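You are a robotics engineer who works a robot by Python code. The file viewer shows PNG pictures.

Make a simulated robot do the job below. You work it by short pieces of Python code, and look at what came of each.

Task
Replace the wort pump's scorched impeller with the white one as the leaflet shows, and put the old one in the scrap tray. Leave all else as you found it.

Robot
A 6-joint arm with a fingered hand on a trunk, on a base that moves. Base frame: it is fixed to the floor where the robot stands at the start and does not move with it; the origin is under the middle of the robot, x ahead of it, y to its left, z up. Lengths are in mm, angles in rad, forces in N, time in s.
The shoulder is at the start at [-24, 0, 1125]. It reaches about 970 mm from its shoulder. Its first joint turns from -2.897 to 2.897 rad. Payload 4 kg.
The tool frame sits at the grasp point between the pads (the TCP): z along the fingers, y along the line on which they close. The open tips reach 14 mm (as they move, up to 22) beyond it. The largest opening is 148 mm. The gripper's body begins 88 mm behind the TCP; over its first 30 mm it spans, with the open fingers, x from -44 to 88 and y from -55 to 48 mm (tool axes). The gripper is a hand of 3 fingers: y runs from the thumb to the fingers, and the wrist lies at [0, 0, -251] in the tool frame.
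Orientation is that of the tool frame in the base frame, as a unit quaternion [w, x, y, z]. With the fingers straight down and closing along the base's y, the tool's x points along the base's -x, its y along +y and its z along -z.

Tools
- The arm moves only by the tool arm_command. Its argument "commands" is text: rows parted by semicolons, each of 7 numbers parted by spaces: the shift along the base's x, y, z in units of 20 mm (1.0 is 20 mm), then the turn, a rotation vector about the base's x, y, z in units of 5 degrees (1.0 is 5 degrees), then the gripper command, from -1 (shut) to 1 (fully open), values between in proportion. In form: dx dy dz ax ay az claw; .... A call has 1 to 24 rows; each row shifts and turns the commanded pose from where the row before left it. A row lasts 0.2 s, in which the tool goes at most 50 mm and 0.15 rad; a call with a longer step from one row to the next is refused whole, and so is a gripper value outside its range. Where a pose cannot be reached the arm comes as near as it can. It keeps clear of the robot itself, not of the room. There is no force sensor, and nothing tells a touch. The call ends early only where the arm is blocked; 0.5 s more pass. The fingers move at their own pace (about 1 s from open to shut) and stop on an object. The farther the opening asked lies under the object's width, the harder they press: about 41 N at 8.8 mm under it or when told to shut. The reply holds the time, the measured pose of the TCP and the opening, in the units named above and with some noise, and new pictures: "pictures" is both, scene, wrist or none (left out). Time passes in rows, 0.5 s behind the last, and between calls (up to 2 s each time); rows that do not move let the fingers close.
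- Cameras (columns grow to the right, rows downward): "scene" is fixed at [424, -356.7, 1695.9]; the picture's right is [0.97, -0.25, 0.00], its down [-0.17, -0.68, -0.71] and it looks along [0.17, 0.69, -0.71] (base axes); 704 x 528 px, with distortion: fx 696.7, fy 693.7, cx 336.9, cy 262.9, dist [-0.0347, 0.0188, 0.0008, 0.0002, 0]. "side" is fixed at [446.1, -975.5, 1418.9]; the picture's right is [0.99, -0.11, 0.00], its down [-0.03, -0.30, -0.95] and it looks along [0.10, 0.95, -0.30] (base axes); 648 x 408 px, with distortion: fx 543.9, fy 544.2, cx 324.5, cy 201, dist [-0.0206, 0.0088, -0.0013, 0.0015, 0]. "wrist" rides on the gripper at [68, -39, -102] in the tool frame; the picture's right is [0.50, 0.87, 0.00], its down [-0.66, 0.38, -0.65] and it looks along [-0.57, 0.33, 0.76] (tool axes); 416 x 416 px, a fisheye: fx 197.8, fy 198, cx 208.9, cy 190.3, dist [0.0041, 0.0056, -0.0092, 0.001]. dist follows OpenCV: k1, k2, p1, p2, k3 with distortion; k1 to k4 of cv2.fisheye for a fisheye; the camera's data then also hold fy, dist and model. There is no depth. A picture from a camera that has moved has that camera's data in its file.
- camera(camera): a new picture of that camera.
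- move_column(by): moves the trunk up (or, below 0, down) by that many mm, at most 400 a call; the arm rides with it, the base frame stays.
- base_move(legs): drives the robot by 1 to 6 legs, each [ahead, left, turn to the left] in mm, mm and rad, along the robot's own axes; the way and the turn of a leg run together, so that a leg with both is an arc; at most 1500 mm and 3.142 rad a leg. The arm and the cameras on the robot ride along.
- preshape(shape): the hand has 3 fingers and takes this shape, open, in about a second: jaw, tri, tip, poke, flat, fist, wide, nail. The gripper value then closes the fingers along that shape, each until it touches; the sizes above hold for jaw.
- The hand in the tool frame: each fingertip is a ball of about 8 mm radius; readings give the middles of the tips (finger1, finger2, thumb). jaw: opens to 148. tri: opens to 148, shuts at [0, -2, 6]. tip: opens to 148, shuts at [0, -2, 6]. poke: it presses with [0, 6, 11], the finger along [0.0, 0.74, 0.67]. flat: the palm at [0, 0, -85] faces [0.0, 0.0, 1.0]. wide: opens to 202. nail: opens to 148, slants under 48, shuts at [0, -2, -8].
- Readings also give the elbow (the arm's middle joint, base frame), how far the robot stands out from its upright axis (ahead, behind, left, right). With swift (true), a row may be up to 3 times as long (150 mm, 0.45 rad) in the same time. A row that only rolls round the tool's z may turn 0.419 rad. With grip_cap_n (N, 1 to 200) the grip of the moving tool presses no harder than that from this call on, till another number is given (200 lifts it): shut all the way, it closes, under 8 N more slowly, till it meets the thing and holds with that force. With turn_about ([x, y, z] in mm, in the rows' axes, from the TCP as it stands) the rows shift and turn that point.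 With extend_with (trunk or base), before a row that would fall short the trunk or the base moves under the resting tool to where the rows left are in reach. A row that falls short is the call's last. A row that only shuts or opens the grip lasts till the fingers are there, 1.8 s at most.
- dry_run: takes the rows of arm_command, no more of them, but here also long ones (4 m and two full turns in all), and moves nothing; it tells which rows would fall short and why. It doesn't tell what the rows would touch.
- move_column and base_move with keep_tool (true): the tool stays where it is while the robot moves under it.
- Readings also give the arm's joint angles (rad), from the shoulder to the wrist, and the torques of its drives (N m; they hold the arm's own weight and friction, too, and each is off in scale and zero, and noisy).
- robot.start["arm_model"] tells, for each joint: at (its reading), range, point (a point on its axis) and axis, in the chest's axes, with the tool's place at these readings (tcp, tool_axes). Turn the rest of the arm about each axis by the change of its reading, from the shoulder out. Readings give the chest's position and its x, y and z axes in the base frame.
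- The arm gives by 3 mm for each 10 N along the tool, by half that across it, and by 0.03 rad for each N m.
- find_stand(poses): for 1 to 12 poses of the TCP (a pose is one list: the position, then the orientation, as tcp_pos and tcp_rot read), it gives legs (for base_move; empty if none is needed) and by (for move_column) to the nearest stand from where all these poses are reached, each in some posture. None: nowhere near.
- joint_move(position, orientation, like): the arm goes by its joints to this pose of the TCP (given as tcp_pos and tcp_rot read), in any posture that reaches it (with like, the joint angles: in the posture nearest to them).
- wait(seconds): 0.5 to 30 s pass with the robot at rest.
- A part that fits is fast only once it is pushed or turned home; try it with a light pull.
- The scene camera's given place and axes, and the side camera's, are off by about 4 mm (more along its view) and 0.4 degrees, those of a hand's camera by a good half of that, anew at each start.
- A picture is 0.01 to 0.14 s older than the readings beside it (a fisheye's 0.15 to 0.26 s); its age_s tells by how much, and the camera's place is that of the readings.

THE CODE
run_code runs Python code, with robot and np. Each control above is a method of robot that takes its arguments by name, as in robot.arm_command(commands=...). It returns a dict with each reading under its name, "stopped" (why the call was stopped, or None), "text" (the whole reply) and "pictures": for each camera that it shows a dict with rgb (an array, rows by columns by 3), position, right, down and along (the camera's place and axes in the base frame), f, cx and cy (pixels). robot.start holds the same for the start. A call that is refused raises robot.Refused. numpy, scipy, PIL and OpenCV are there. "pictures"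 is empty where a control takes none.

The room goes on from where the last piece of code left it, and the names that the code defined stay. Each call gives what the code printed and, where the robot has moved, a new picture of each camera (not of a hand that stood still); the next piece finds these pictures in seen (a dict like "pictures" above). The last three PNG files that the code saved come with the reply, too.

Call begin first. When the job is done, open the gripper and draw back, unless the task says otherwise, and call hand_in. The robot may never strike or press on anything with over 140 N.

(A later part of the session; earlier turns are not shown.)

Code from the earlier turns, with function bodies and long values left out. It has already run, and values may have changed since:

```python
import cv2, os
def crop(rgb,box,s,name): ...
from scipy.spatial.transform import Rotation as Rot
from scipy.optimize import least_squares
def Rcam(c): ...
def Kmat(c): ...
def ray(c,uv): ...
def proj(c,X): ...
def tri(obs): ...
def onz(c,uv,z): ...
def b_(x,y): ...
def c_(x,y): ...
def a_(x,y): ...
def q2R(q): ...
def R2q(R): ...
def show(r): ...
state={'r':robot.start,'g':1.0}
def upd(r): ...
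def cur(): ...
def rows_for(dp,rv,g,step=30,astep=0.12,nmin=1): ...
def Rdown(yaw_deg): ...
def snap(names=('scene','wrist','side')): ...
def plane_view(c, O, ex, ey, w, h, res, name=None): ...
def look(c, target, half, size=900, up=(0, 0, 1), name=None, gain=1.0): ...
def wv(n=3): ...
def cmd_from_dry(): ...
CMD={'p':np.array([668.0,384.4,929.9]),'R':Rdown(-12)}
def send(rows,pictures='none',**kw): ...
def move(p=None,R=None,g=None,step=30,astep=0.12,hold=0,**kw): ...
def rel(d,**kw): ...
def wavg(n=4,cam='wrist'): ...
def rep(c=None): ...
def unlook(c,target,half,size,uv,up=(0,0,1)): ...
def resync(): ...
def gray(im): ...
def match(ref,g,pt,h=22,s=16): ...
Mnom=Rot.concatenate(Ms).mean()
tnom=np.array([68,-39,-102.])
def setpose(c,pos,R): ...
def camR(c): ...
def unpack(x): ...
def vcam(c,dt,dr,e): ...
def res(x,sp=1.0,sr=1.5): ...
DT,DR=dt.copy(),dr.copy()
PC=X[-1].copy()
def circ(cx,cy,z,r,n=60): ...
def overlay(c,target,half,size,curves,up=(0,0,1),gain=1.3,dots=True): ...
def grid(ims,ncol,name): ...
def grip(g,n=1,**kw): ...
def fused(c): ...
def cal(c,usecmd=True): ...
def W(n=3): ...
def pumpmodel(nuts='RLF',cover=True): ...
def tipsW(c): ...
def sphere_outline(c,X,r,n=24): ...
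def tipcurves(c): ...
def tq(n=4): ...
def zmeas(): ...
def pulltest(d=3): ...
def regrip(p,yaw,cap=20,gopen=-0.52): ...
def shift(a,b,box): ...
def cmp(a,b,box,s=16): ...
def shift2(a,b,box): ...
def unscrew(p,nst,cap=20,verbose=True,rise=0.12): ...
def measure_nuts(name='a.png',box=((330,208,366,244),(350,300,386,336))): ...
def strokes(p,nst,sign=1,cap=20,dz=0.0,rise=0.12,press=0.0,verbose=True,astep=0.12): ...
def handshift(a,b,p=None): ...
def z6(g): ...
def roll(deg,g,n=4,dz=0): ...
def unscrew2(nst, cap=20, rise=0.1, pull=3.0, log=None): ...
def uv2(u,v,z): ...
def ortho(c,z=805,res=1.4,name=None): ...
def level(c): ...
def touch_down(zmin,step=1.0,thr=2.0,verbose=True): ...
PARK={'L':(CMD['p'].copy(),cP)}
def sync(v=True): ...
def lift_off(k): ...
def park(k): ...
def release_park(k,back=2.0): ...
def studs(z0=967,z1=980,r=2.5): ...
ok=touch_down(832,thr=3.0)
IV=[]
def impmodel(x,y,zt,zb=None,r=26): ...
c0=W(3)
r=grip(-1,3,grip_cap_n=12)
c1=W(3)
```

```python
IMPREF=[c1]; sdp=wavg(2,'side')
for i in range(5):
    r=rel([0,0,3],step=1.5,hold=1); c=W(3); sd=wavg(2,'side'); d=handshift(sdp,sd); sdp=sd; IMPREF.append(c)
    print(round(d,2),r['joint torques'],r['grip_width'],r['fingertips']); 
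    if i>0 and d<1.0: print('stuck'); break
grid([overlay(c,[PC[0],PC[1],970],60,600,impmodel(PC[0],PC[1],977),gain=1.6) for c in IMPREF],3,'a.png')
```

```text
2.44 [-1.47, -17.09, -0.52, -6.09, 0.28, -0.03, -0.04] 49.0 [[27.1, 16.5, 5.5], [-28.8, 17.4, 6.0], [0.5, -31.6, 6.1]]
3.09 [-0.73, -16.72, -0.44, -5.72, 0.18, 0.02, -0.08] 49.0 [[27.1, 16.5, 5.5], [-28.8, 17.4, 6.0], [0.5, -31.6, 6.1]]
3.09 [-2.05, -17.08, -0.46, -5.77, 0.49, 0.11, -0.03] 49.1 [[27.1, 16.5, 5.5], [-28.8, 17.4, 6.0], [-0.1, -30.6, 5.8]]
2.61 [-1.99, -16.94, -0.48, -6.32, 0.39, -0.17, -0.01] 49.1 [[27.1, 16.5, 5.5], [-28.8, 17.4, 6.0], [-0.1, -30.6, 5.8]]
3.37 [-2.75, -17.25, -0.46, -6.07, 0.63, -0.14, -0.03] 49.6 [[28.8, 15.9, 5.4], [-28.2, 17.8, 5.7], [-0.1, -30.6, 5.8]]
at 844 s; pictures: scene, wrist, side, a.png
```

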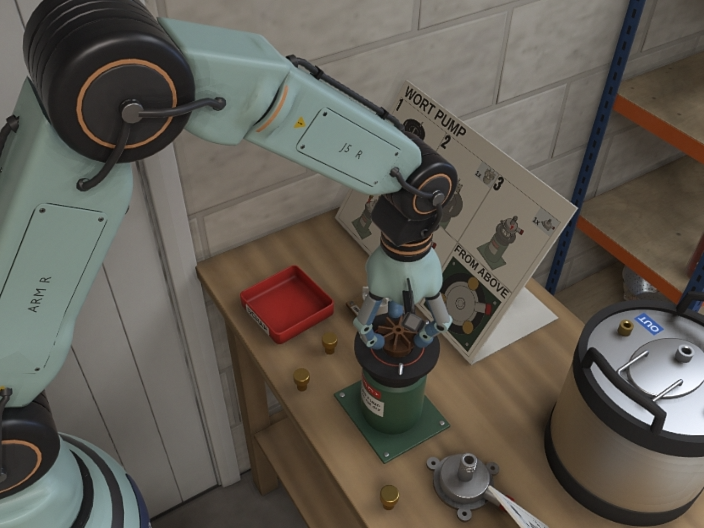

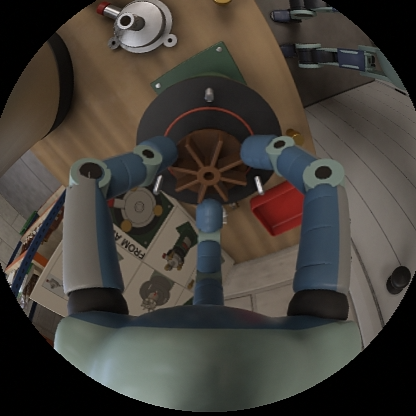

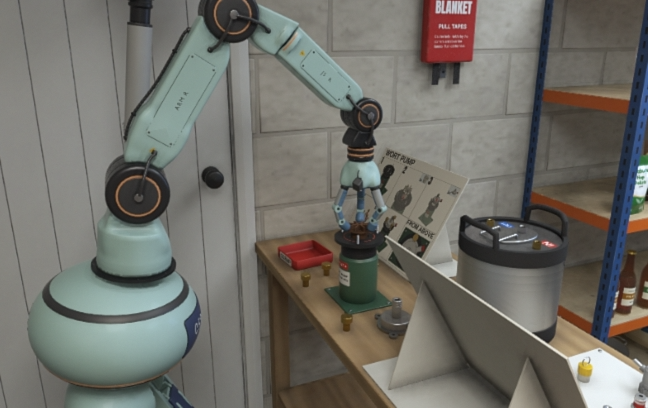

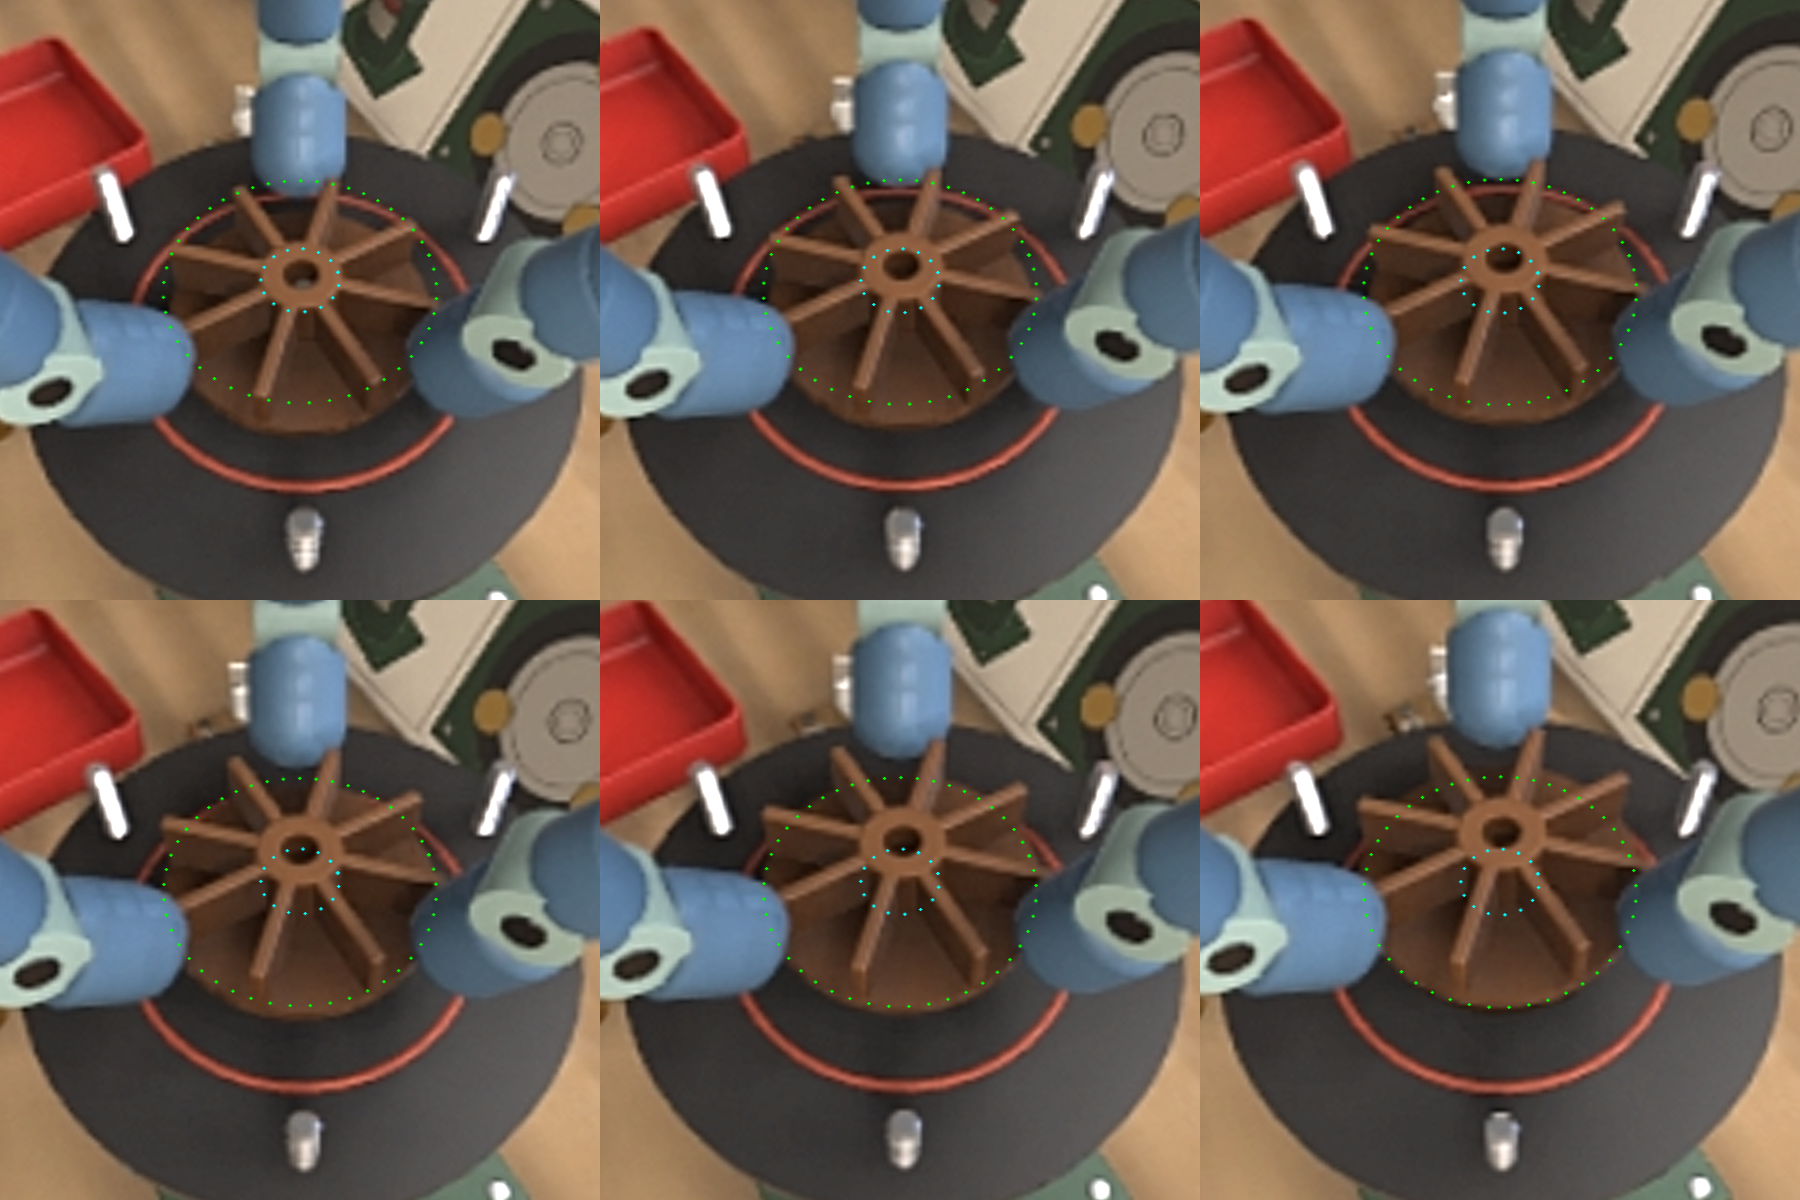

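```python
rel([0.1,-0.6,0])
for i in range(9):
    r=rel([0,0,4],step=2,hold=1); c=W(3); sd=wavg(2,'side'); d=handshift(sdp,sd); sdp=sd; IMPREF.append(c)
    print(round(CMD['p'][2]),round(d,2),r['joint torques'],r['grip_width']); 
    if d<1.5: print('stuck'); break
sc=wavg(3,'scene')
grid([look(sd,[PC[0],PC[1],1000],70,600,gain=1.4),look(sc,[PC[0],PC[1],990],70,600,gain=1.5),look(c,[PC[0],PC[1],990],60,600,gain=1.5)],3,'a.png')
```

```text
999 4.18 [-0.79, -16.42, -0.47, -5.92, 0.1, -0.05, -0.08] 49.6
1003 3.54 [-0.57, -15.95, -0.38, -5.77, 0.01, -0.01, -0.04] 49.8
1007 5.02 [-0.56, -16.55, -0.42, -5.97, 0.01, -0.1, -0.07] 49.8
1011 3.93 [-0.63, -16.28, -0.26, -6.14, 0.01, 0.06, -0.08] 48.4
1015 4.51 [-0.49, -16.59, -0.4, -6.02, 0.0, 0.1, -0.08] 48.4
1019 3.2 [-0.92, -16.07, -0.48, -5.71, -0.03, 0.06, -0.04] 48.4
1023 4.0 [-1.01, -16.32, -0.53, -5.96, -0.01, 0.06, -0.03] 48.4
1027 5.04 [-0.74, -16.21, -0.54, -6.2, 0.01, 0.06, -0.07] 48.4
1031 3.51 [-1.07, -16.45, -0.41, -5.79, -0.02, 0.1, -0.03] 48.4
at 851 s; pictures: scene, wrist, side, a.png
```

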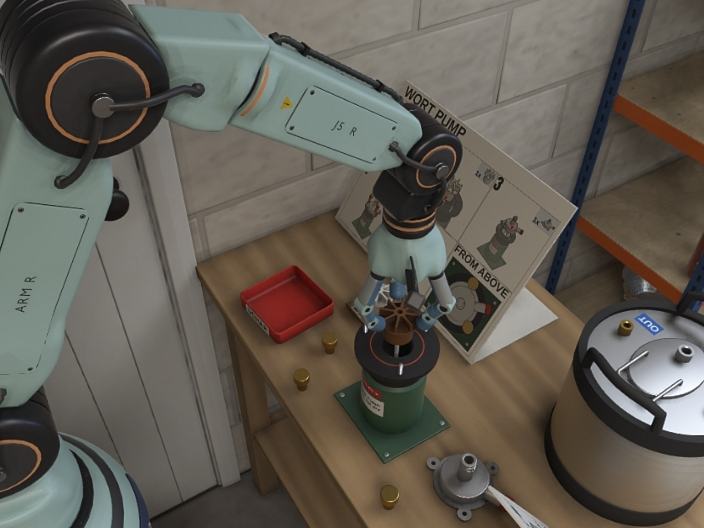

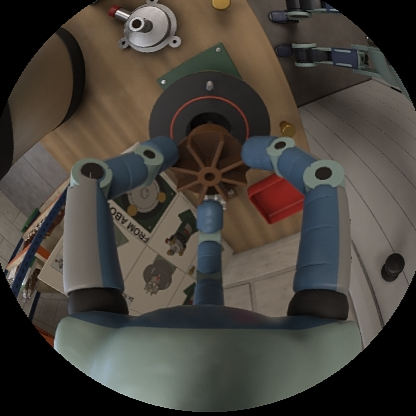

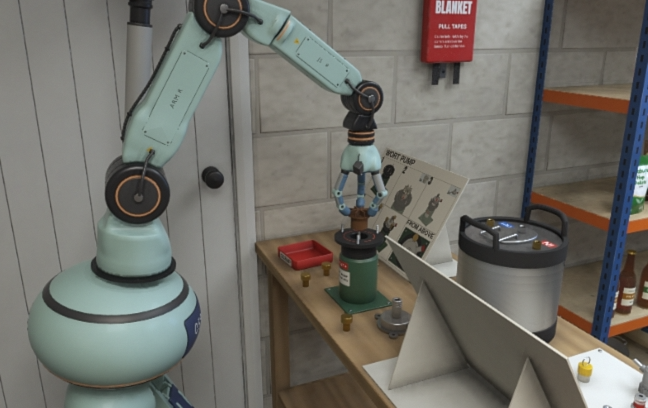

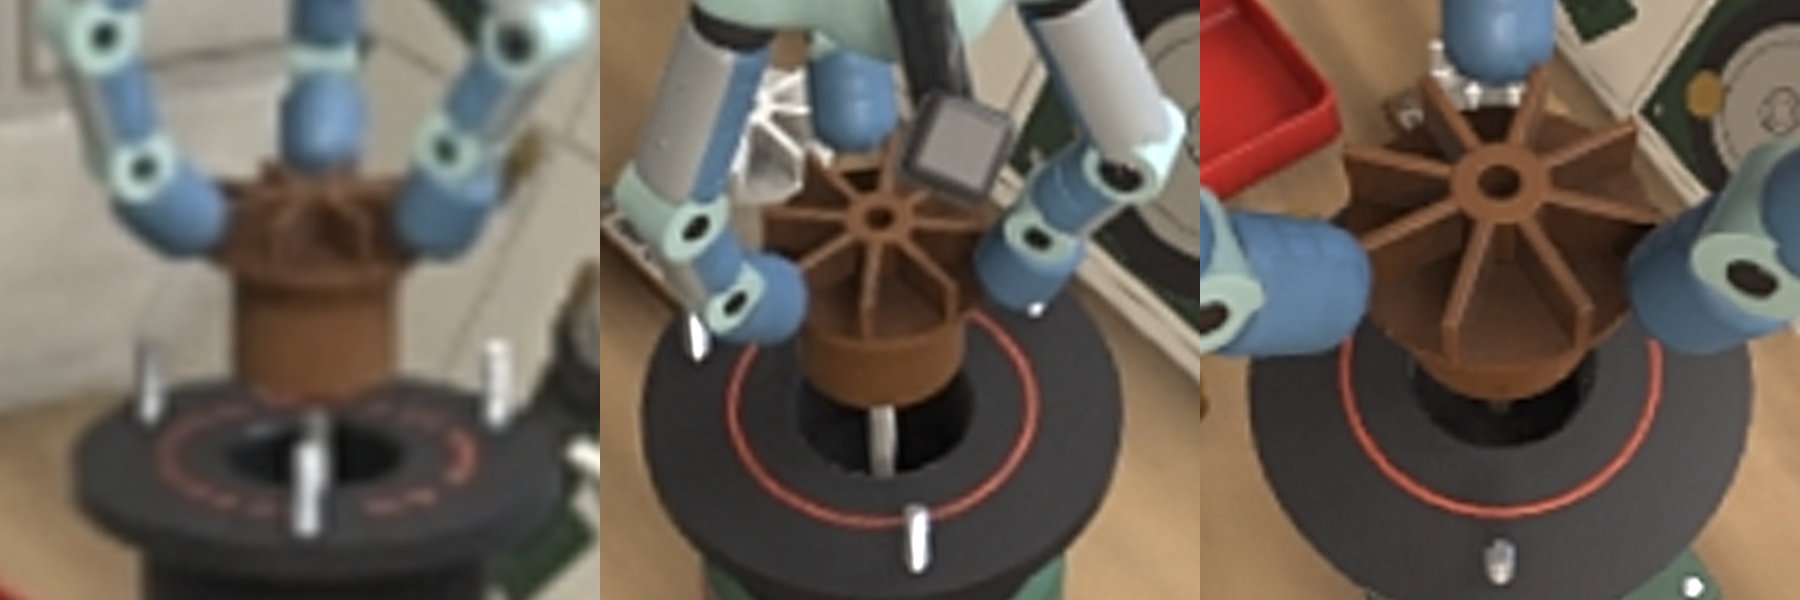

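```python
rel([0,0,30],step=10); sp=uv2(643,250,0); print(sp)
move([sp[0],sp[1],1061],Rdown(17),step=15); move([sp[0],sp[1],900],step=15,hold=1); c=W(3); rep(c)
grid([overlay(c,[sp[0],sp[1],830],90,800,[circ(sp[0],sp[1],802,19)],gain=1.3),overlay(wavg(2,'scene'),[sp[0],sp[1],830],110,800,[circ(sp[0],sp[1],802,19)],gain=1.3)],2,'a.png')
```

```text
[540.3 429.    0. ]
cmd [540.3 429.  900. ] meas-cmd [ 0.6  0.3 -0.5] rot(mrad) [-1.4 -4.3  4.3] w 49.7 cam in cmd [  65.6  -38.4 -100.9] cam in meas [  66.   -38.5 -101.6]
at 859 s; pictures: scene, wrist, side, a.png
```

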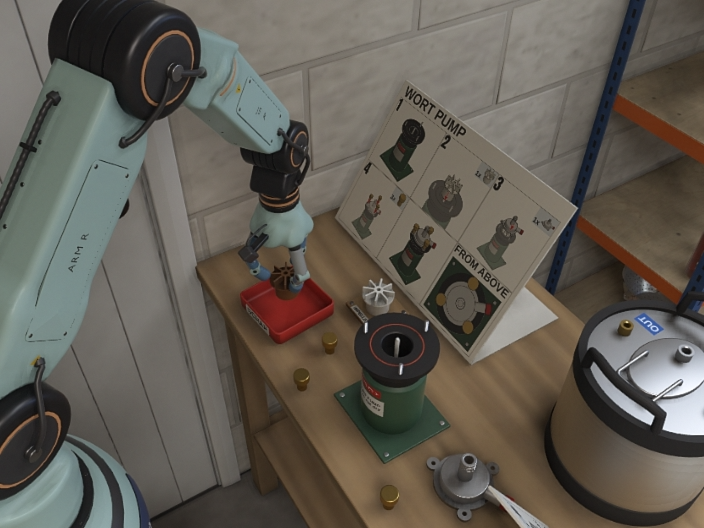

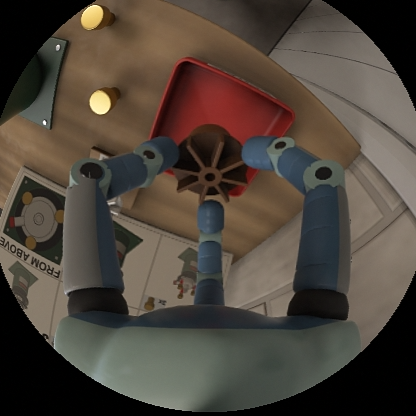

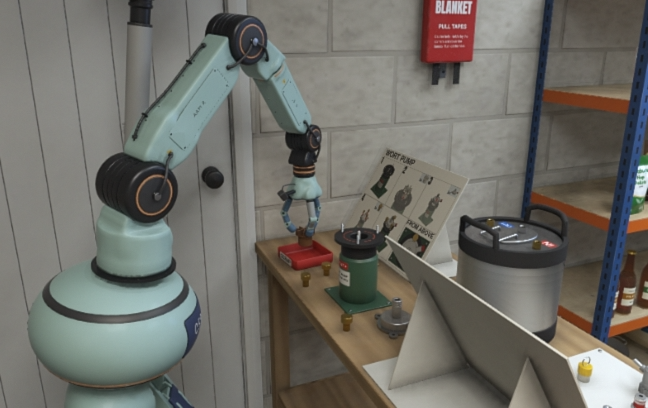

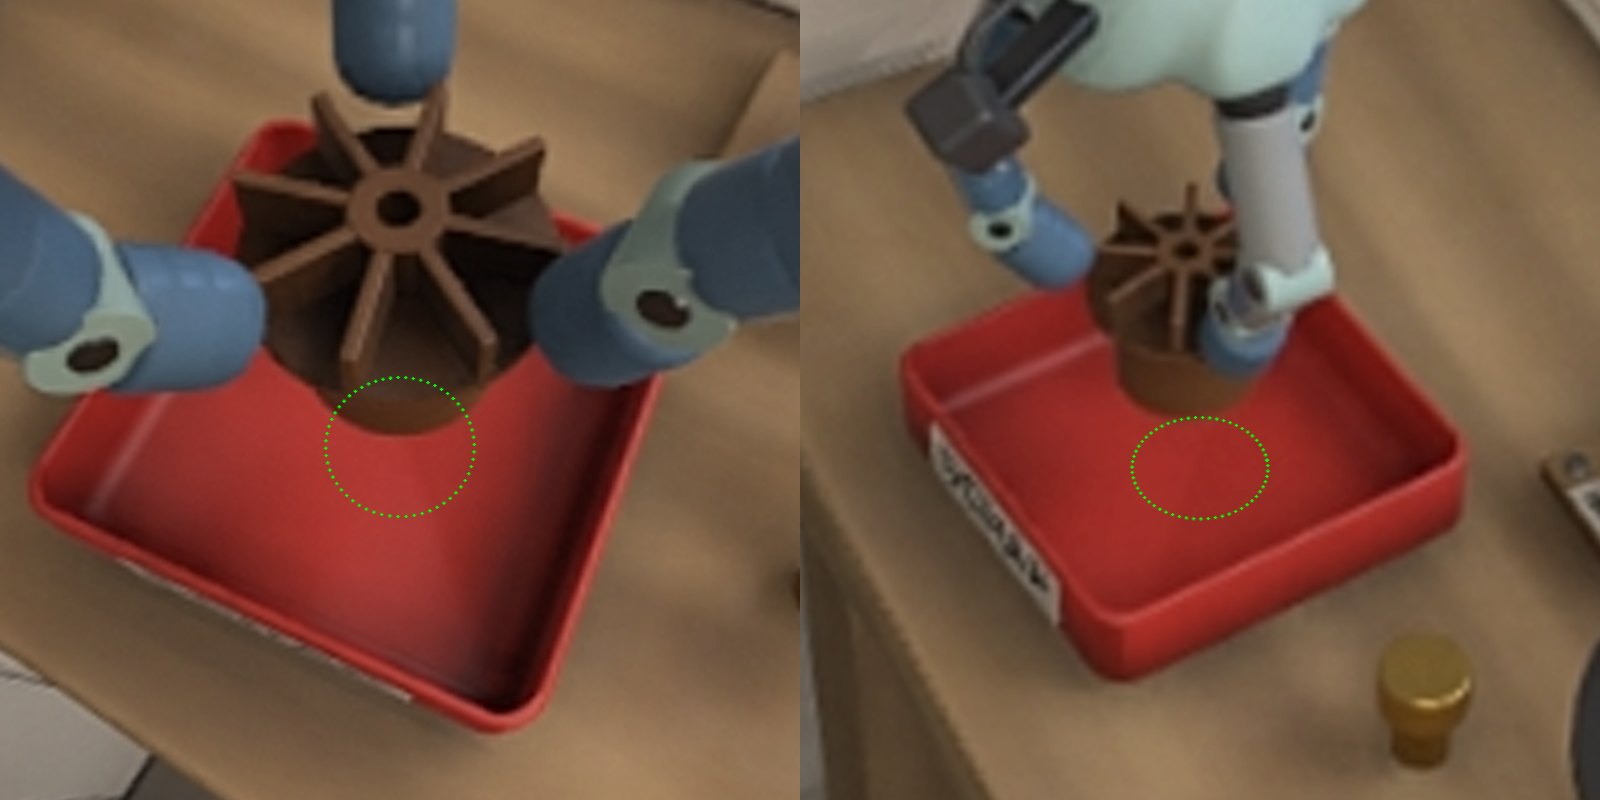

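```python
move([sp[0],sp[1],860],step=8,hold=1); ok=touch_down(838,thr=2.2); print(ok)
if ok:
    rel([0,0,1.5],hold=1); grip(-0.25,2); grip(-0.05,1); rel([0,0,60],step=10,hold=1); c=W(3)
    grid([look(c,[sp[0],sp[1],830],90,800,gain=1.3),look(wavg(2,'scene'),[sp[0],sp[1],830],110,800,gain=1.3)],2,'a.png')
```

```text
z 859.0 dz -0.4 t2 -19.0 t4 -4.5 t5 0.09
z 858.0 dz 0.5 t2 -19.8 t4 -4.0 t5 0.00
z 857.0 dz 1.4 t2 -19.1 t4 -4.5 t5 -0.07
z 856.0 dz -1.1 t2 -19.4 t4 -4.3 t5 -0.04
z 855.0 dz -0.2 t2 -19.0 t4 -4.6 t5 -0.05
z 854.0 dz 1.0 t2 -19.2 t4 -4.5 t5 0.09
z 853.0 dz 1.1 t2 -19.6 t4 -3.9 t5 0.12
z 852.0 dz 1.7 t2 -18.2 t4 -3.7 t5 0.07
z 851.0 dz 2.2 t2 -16.3 t4 -3.1 t5 -0.06
True
at 869 s; pictures: scene, wrist, side, a.png
```

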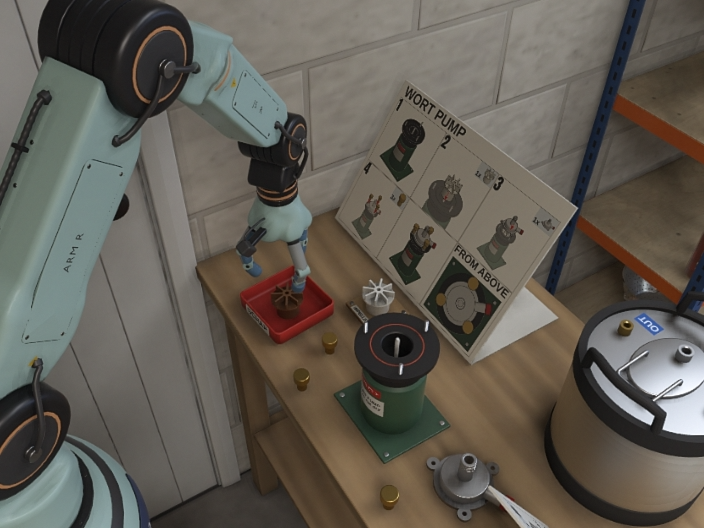

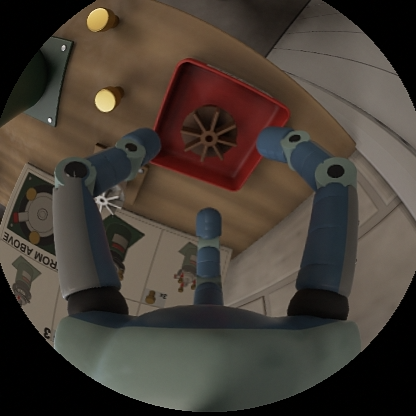

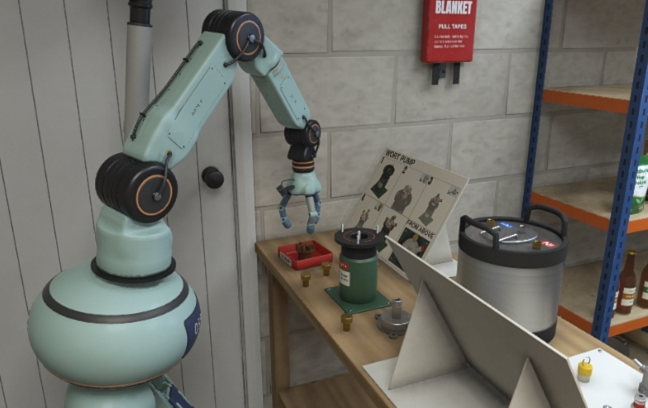

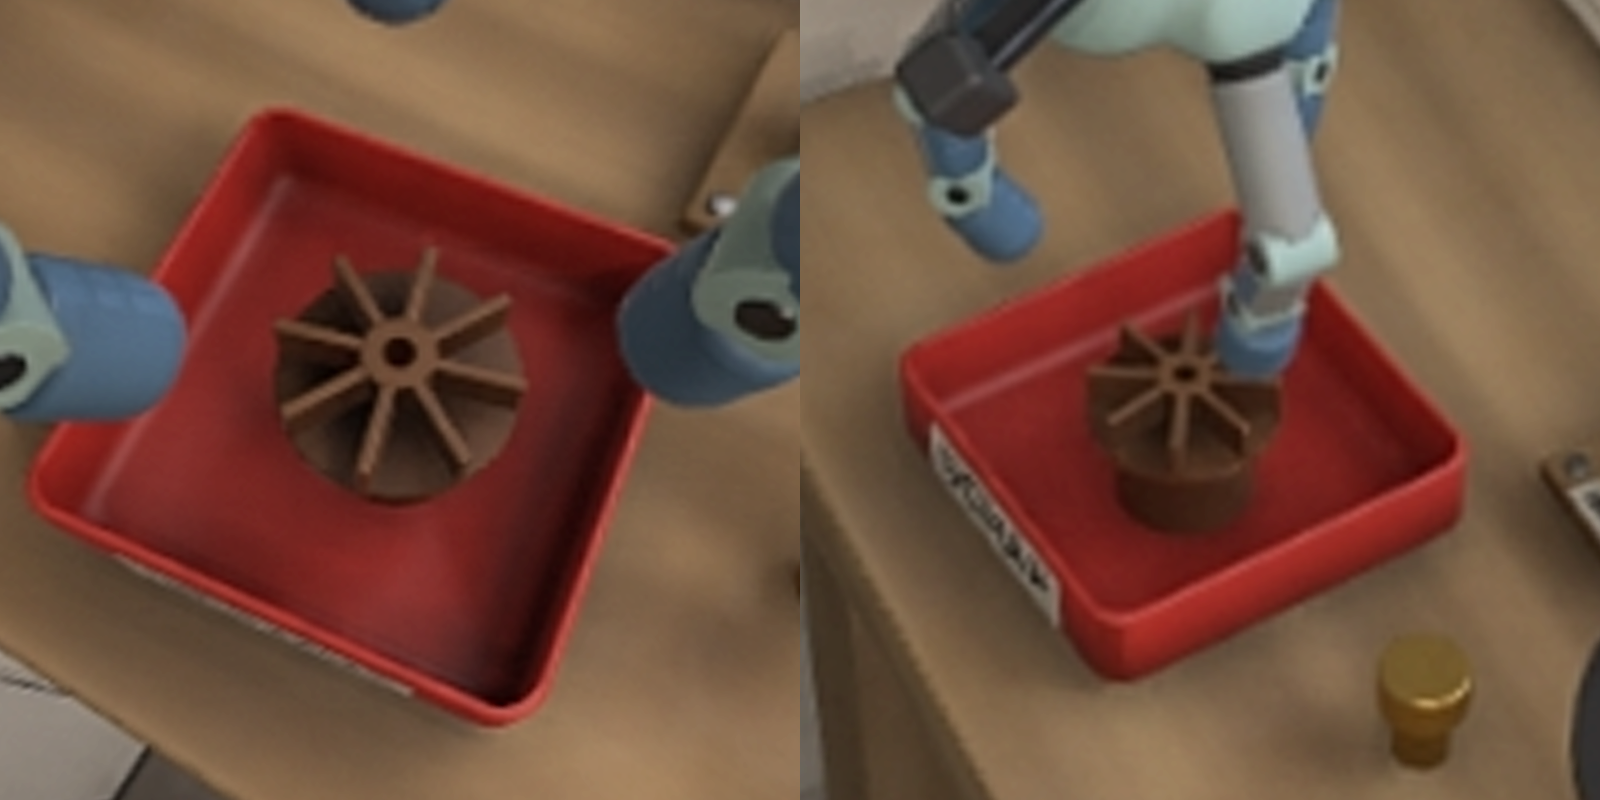

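```python
move([CMD['p'][0],CMD['p'][1],1040]); WV=[]
for p,yaw in [([720,215,1030],-13),([652,196,1030],47),([652,196,1030],-13)]:
    move(p,Rdown(yaw),g=0.3,hold=2); WV.append(W(4))
grid([overlay(c,[PC[0],PC[1],965],45,600,[circ(PC[0],PC[1],972,2.5,10),circ(PC[0],PC[1],961,20.5)],gain=2.0,up=(0.95,0.3,0.5) if i==0 else (0,0,1)) for i,c in enumerate(WV)],3,'a.png')
IW=np.array([686,391,857.])
move([686,391,1030],g=0.0); sync(); NV=[]
for p,yaw in [([686,391,910],-73),([686,391,910],-13),([686,391,910],47)]:
    move(p,Rdown(yaw),step=20,hold=2); NV.append(W(4)); rep(NV[-1])
grid([overlay(c,IW,45,600,impmodel(IW[0],IW[1],857)) for c in NV],3,'b.png')
```

```text
sync: cmd [ 686.  391. 1030.] dry [ 686.2  390.9 1030.5] fused [ 685.5  390.2 1032.1] rot [-2.2 -2.4  3.6]
cmd [686. 391. 910.] meas-cmd [-0.9  0.2 -2.7] rot(mrad) [-4.4  0.8 -0.1] w 74.4 cam in cmd [ 66.4 -38.8 -99.2] cam in meas [  65.6  -38.2 -102.1]
cmd [686. 391. 910.] meas-cmd [-1.1 -0.1 -1.3] rot(mrad) [-3.7  2.4  4.5] w 74.4 cam in cmd [  66.1  -37.8 -100.5] cam in meas [  65.3  -37.6 -101.5]
cmd [686. 391. 910.] meas-cmd [ 0.6 -0.2 -1.9] rot(mrad) [-3.4  2.9  0.5] w 74.4 cam in cmd [ 65.4 -38.6 -99.9] cam in meas [  66.1  -38.  -101.5]
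at 887 s; pictures: scene, wrist, side, a.png, b.png
```

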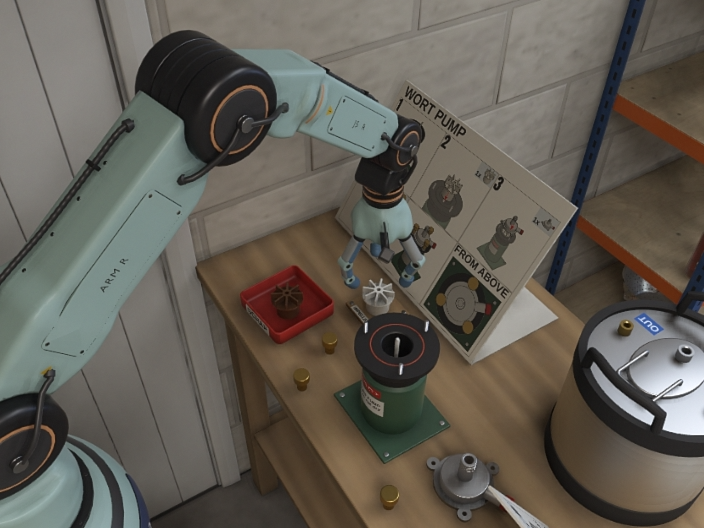

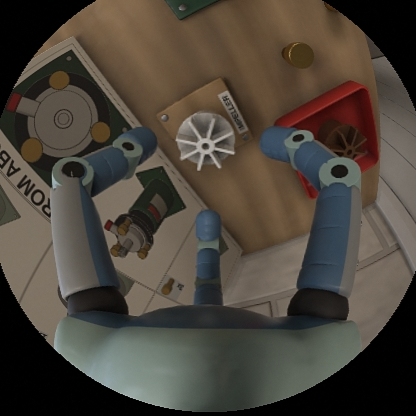

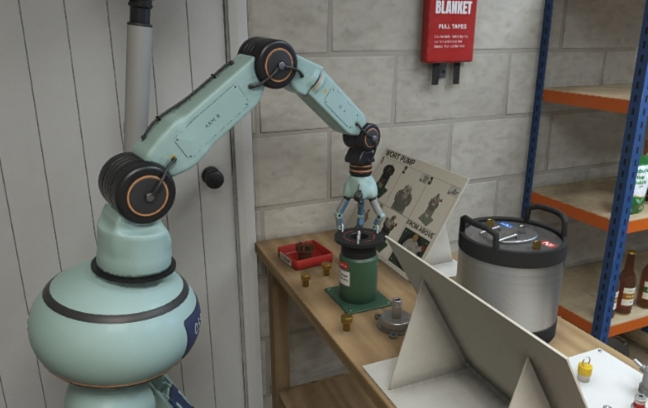

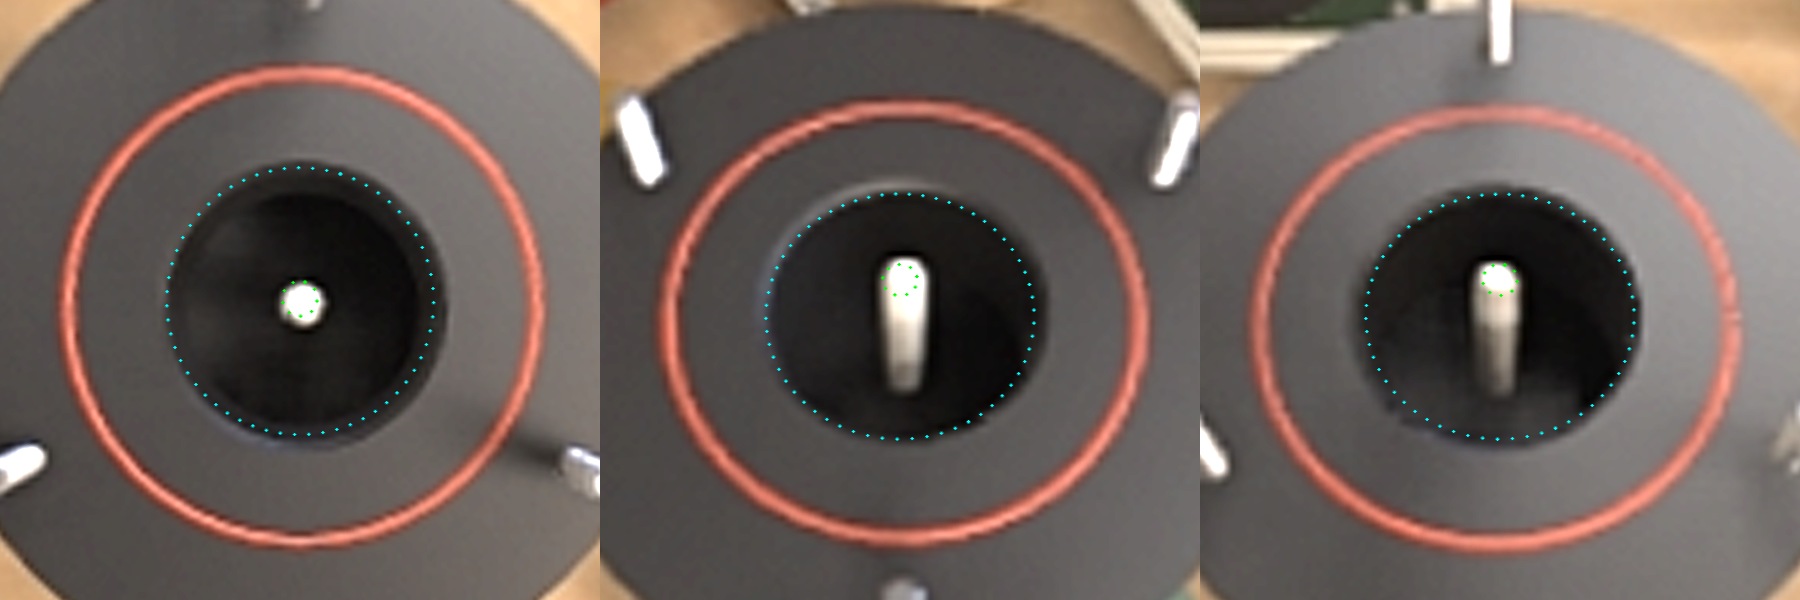

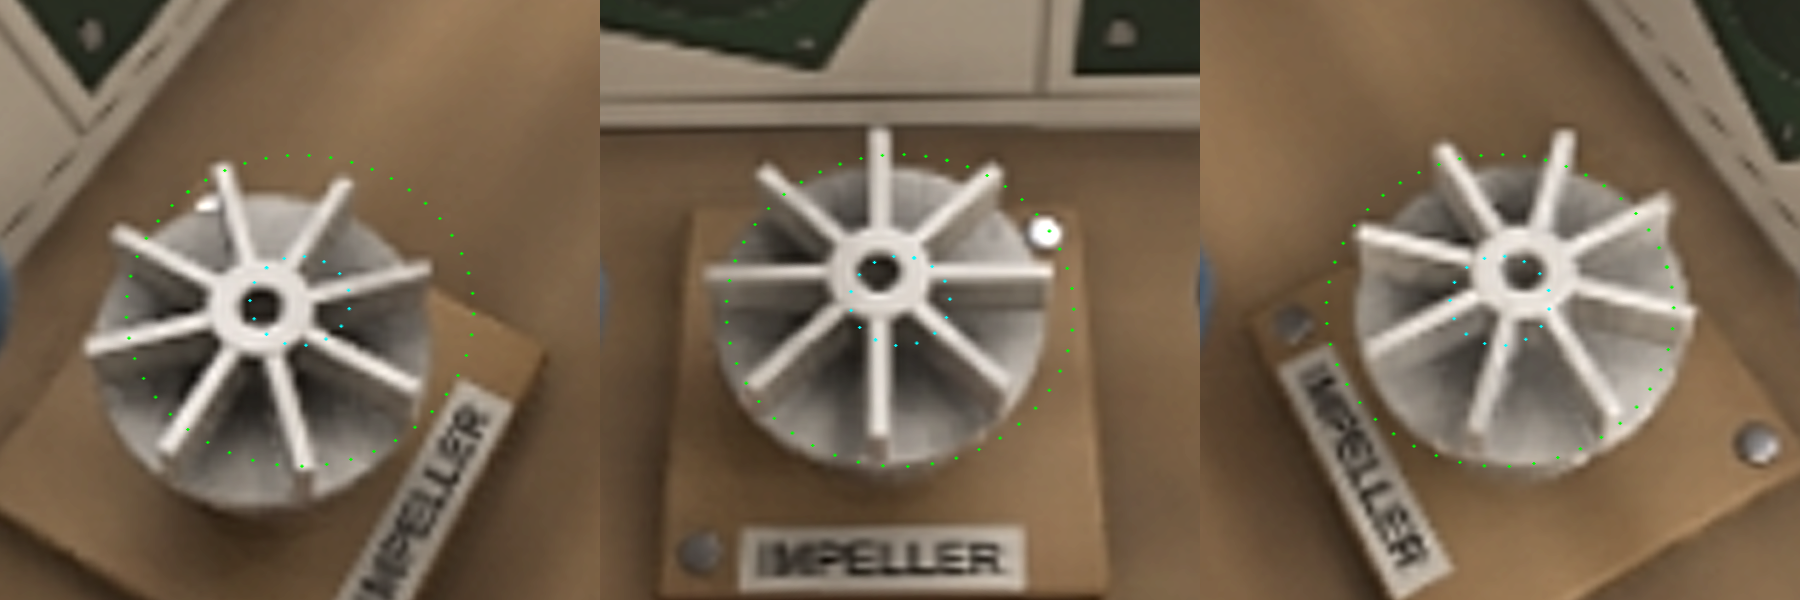

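```python
Xi,e=tri([(c,unlook(c,IW,45,600,uv)) for c,uv in zip(NV,[(261,307),(278,271),(322,270)])]); print(Xi,e)
Xs,e=tri([(c,unlook(c,[PC[0],PC[1],965],45,600,uv,(0.95,0.3,0.5) if i==0 else (0,0,1))) for i,(c,uv) in enumerate(zip(WV,[(302,303),(305,278),(298,280)]))]); print(Xs,e)
sync(); move([Xi[0],Xi[1],885],Rdown(47),g=-0.08,step=8,hold=1); move([Xi[0],Xi[1],Xi[2]+8],step=5,hold=2); c0=W(3); rep(c0)
grid([overlay(c0,Xi,60,800,impmodel(Xi[0],Xi[1],Xi[2])+[tipcurves(c0)]),look(wavg(2,'scene'),Xi+[0,0,40],130,800,gain=1.3)],2,'a.png')
```

```text
[690.2 395.7 855.6] [0.6, 0.2, 0.4]
[651.8 195.3 972.4] [0.6, 0.8, 0.5]
sync: cmd [686. 391. 910.] dry [686.4 390.6 909. ] fused [686.9 391.1 907.8] rot [-0.6  2.  -0.3]
cmd [690.2 395.7 863.6] meas-cmd [ 0.7 -0.2 -1.5] rot(mrad) [-2.6  1.  -1.3] w 67.7 cam in cmd [  65.2  -38.2 -100.9] cam in meas [  65.7  -37.7 -102.2]
at 889 s; pictures: scene, wrist, side, a.png
```

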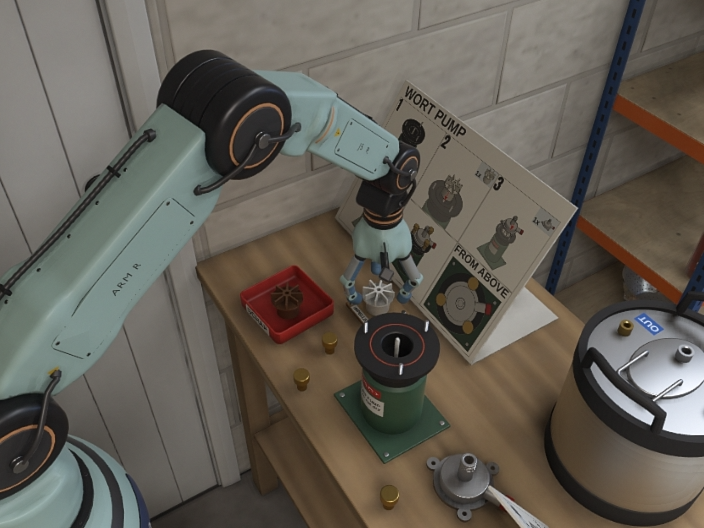

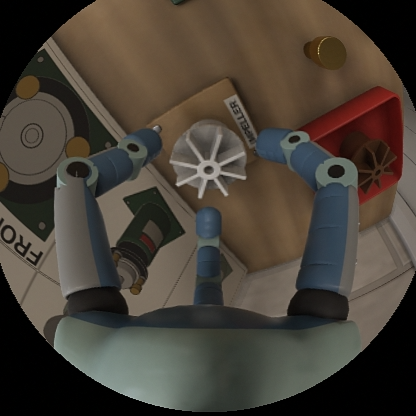

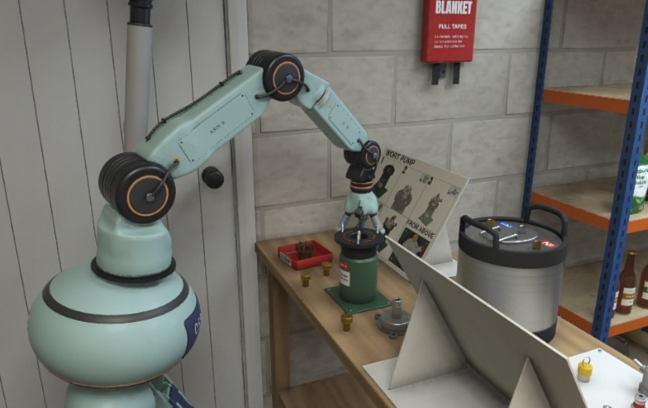

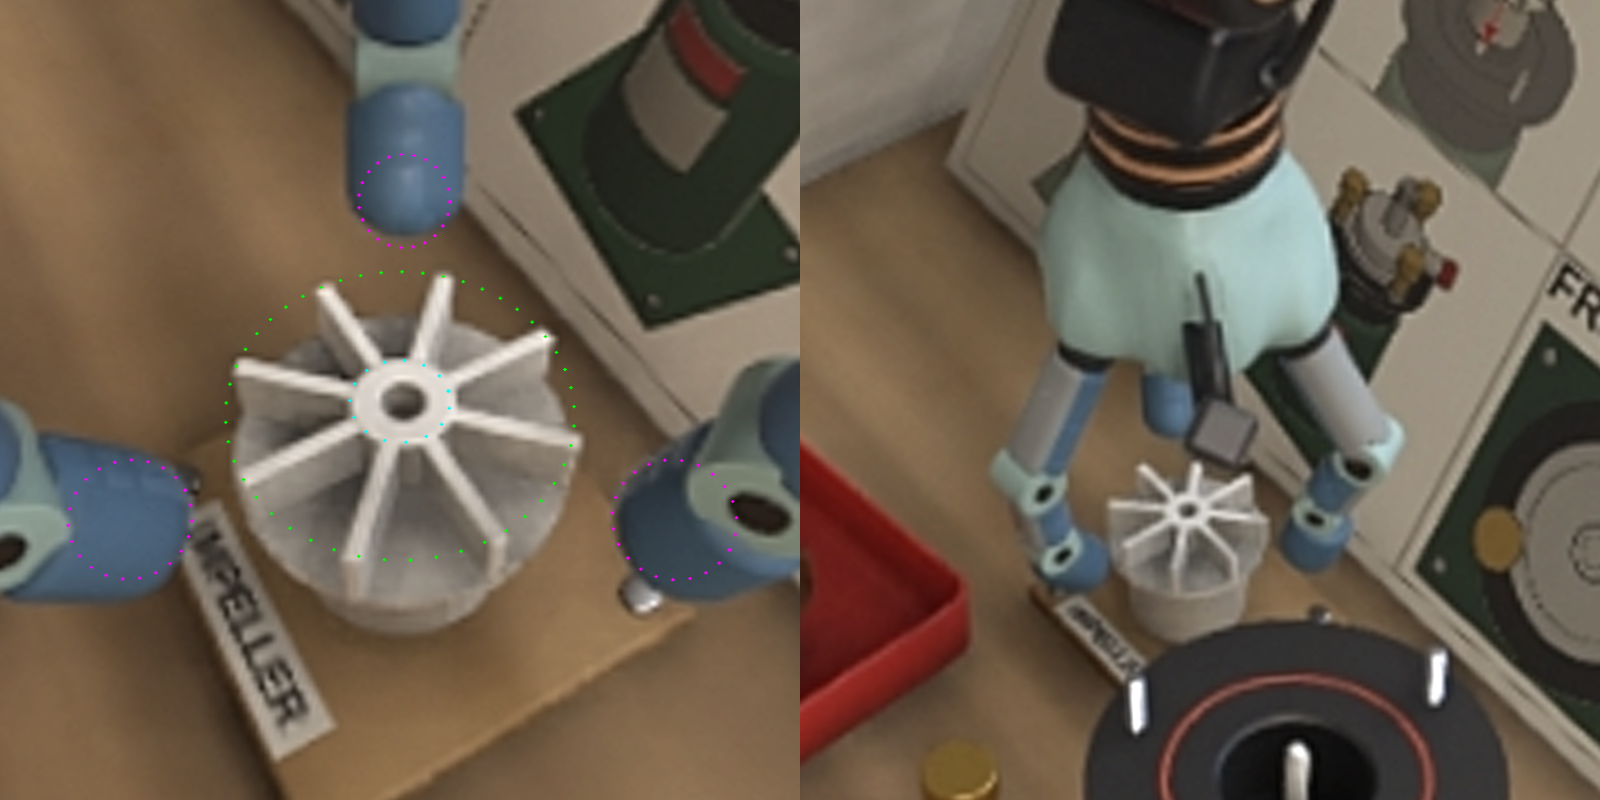

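```python
rel([0,0,-3.8],step=2,hold=2); r=grip(-1,3,grip_cap_n=12); c1=W(3); rep(c1); print(r['fingertips'],[round(float(np.hypot(*t[:2])),1) for t in r['fingertips']],r['joint torques'])
def handview(c,half=45,size=600,gain=1.3,z=0,curves=()):
    # view fixed in the tool frame (independent of pose noise)
    d=setpose(c,tnom+DT,Mnom*Rot.from_rotvec(DR/1000))
    return overlay(d,[0,0,z],half,size,curves,up=(0,0,-1),gain=gain)
HV=[c1]
for i in range(4):
    r=rel([0,0,4],step=2,hold=1); print(r['joint torques'],r['grip_width'],round(r['tcp_pos'][2]-CMD['p'][2],1))
c2=W(3)
tc=[circ(0,0,3.5,26,48),circ(0,0,3.5,7.5,16)]
grid([handview(x,curves=tc) for x in (IMPREF[0],c1,c2)],3,'a.png')
```

```text
cmd [690.2 395.7 859.8] meas-cmd [-0.3  0.8 -1.2] rot(mrad) [-2.6  1.  -1.3] w 49.3 cam in cmd [  65.2  -38.1 -100.4] cam in meas [  65.8  -39.1 -101.4]
[[28.3, 15.5, 5.1], [-27.0, 16.4, 5.6], [-0.1, -31.0, 4.5]] [32.3, 31.6, 31.0] [-1.56, -22.54, -0.43, -5.52, 0.02, 0.01, -0.09]
[-1.57, -22.85, -0.49, -5.58, 0.02, 0.1, -0.09] 49.3 -1.2
[-1.79, -22.45, -0.54, -5.5, 0.03, 0.11, -0.08] 49.3 0.1
[-1.7, -23.22, -0.65, -5.39, 0.02, 0.1, -0.09] 49.3 -0.8
[-1.48, -22.59, -0.37, -5.88, 0.03, 0.1, -0.08] 49.7 -2.6
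at 895 s; pictures: scene, wrist, side, a.png
```

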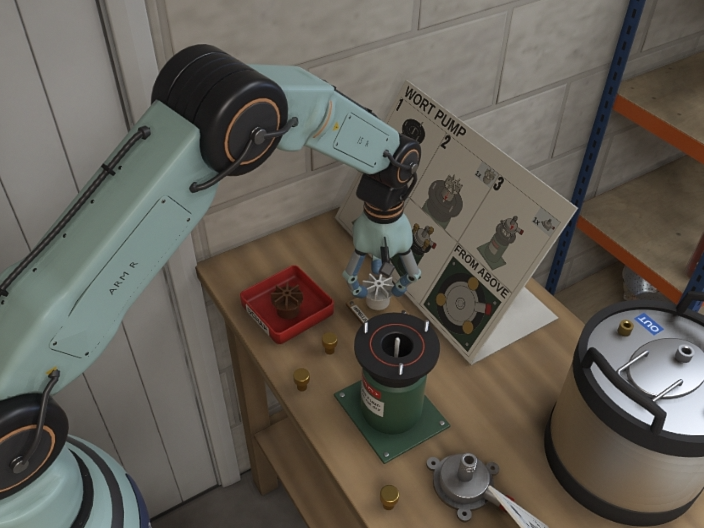

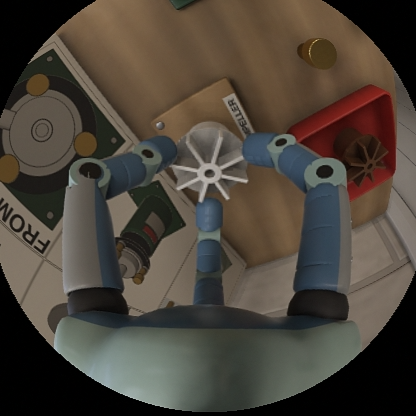

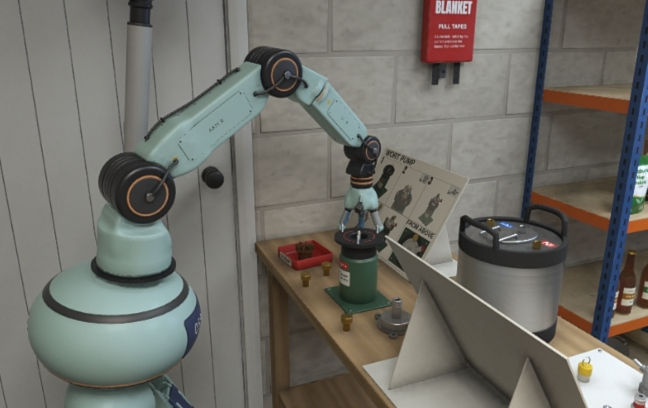

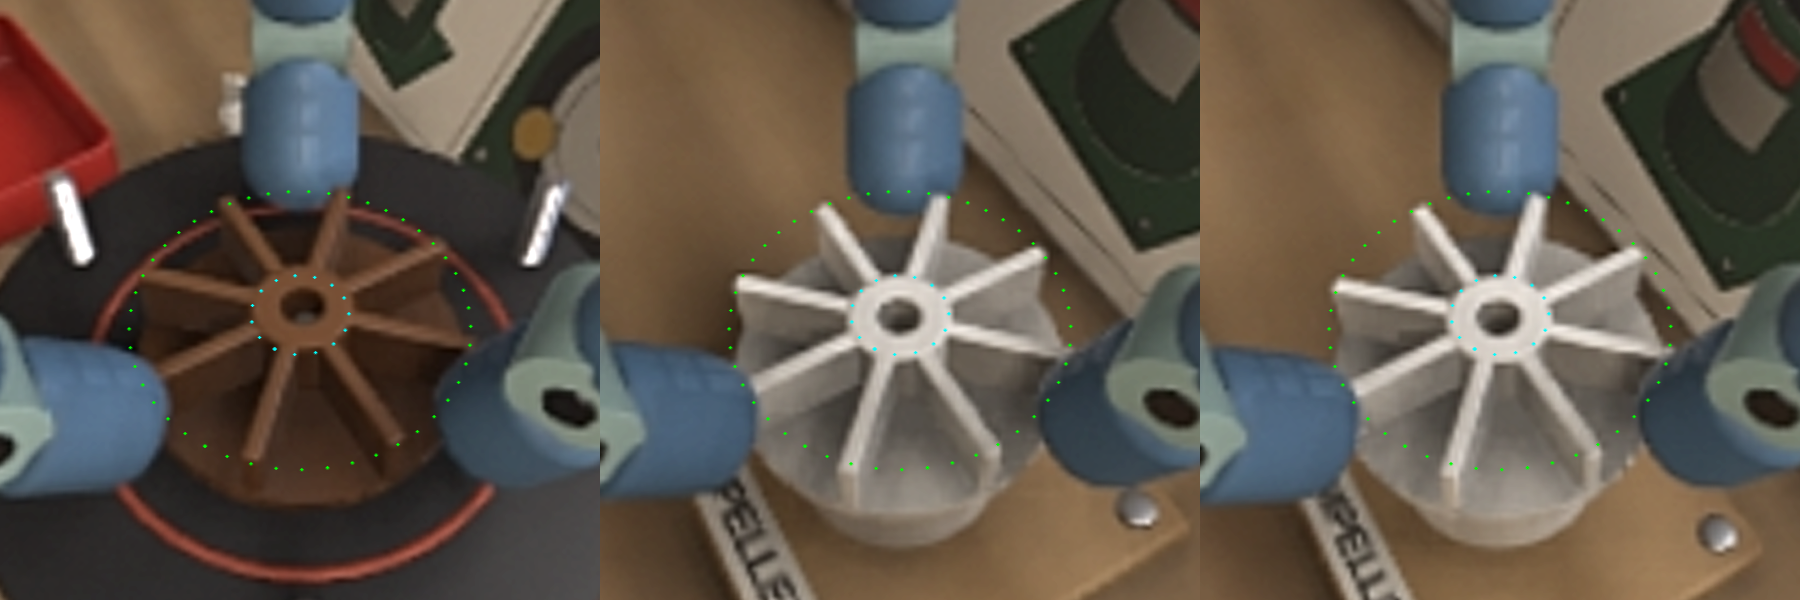

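```python
rel([0,0,45],step=5); move([Xi[0],Xi[1],1050],step=20); move([PC[0],PC[1],1050],Rdown(47),step=15,hold=1); sync(); move([PC[0],PC[1],1031],Rdown(47),step=6,hold=2); c=W(4); rep(c)
def ringpts(c,z=961.5,r0=35.5,cen=None):
    cen=PC if cen is None else cen
    a=np.radians(np.arange(0,360,3)); rr=np.arange(r0-4.5,r0+4.51,0.25)
    Pp=np.stack([cen[0]+np.outer(np.cos(a),rr),cen[1]+np.outer(np.sin(a),rr),np.full((len(a),len(rr)),z)],-1)
    uv=proj(c,Pp.reshape(-1,3)).reshape(len(a),len(rr),2).astype(np.float32)
    im=cv2.remap(c['rgb'].astype(np.float32),uv[...,0],uv[...,1],cv2.INTER_CUBIC)
    red=im[...,0]-0.5*(im[...,1]+im[...,2]); out=[]
    for i in range(len(a)):
        p=red[i]; j=p.argmax()
        if p[j]<25 or j<7 or j>len(rr)-8: continue
        if abs(p[0])>0.3*p[j] or abs(p[-1])>0.3*p[j]: continue
        if im[i,j,1]-im[i,j,2]>0.3*p[j]: continue
        w=np.clip(p-0.35*p[j],0,None); r=(w*rr).sum()/w.sum()
        out.append([cen[0]+r*np.cos(a[i]),cen[1]+r*np.sin(a[i]),z])
    return np.array(out)
def fitring(c,R=None,z=961.5):
    pts=ringpts(c,z)
    if R is None:
        s=least_squares(lambda x:np.hypot(pts[:,0]-x[0],pts[:,1]-x[1])-x[2],[PC[0],PC[1],35.5],loss='soft_l1',f_scale=0.15); return s.x,len(pts),np.std(s.fun)
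    o=np.array(c['position']); d=pts-o
    def f(x):
        oo=o+x; q=oo+d*((z-oo[2])/d[:,2])[:,None]
        return np.concatenate([(np.hypot(q[:,0]-PC[0],q[:,1]-PC[1])-R)/0.25,[x[2]/0.7]])
    s=least_squares(f,[0,0,0],loss='soft_l1'); return s.x,len(pts),np.std(s.fun)*0.25
np.set_printoptions(precision=2)
for x in IV+WV: print(fitring(x))
```

```text
sync: cmd [ 651.9  195.5 1050. ] dry [ 652.1  195.2 1050.4] fused [ 651.9  196.2 1050.5] rot [ 0.1  0.7 -1.6]
cmd [ 651.9  195.5 1031. ] meas-cmd [ 1.4 -0.9 -1.9] rot(mrad) [-2.6  1.  -1.3] w 49.6 cam in cmd [  65.2  -38.8 -100.7] cam in meas [  65.7  -37.4 -102.4]
(array([651.41, 195.96,  35.91]), 120, np.float64(0.06129364628428582))
(array([652.52, 195.48,  35.95]), 107, np.float64(0.05784814957337284))
(array([652.53, 195.02,  35.86]), 106, np.float64(0.0626789537460048))
(array([651.34, 196.  ,  35.76]), 106, np.float64(0.09162028195228479))
(array([652.24, 194.91,  35.88]), 87, np.float64(0.0502856547198164))
(array([651.14, 195.01,  35.83]), 120, np.float64(0.05528717850907129))
(array([652.61, 196.04,  35.81]), 120, np.float64(0.051706158605182614))
(array([651.42, 196.13,  35.83]), 120, np.float64(0.0470536471601829))
at 904 s; pictures: scene, wrist, side
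```

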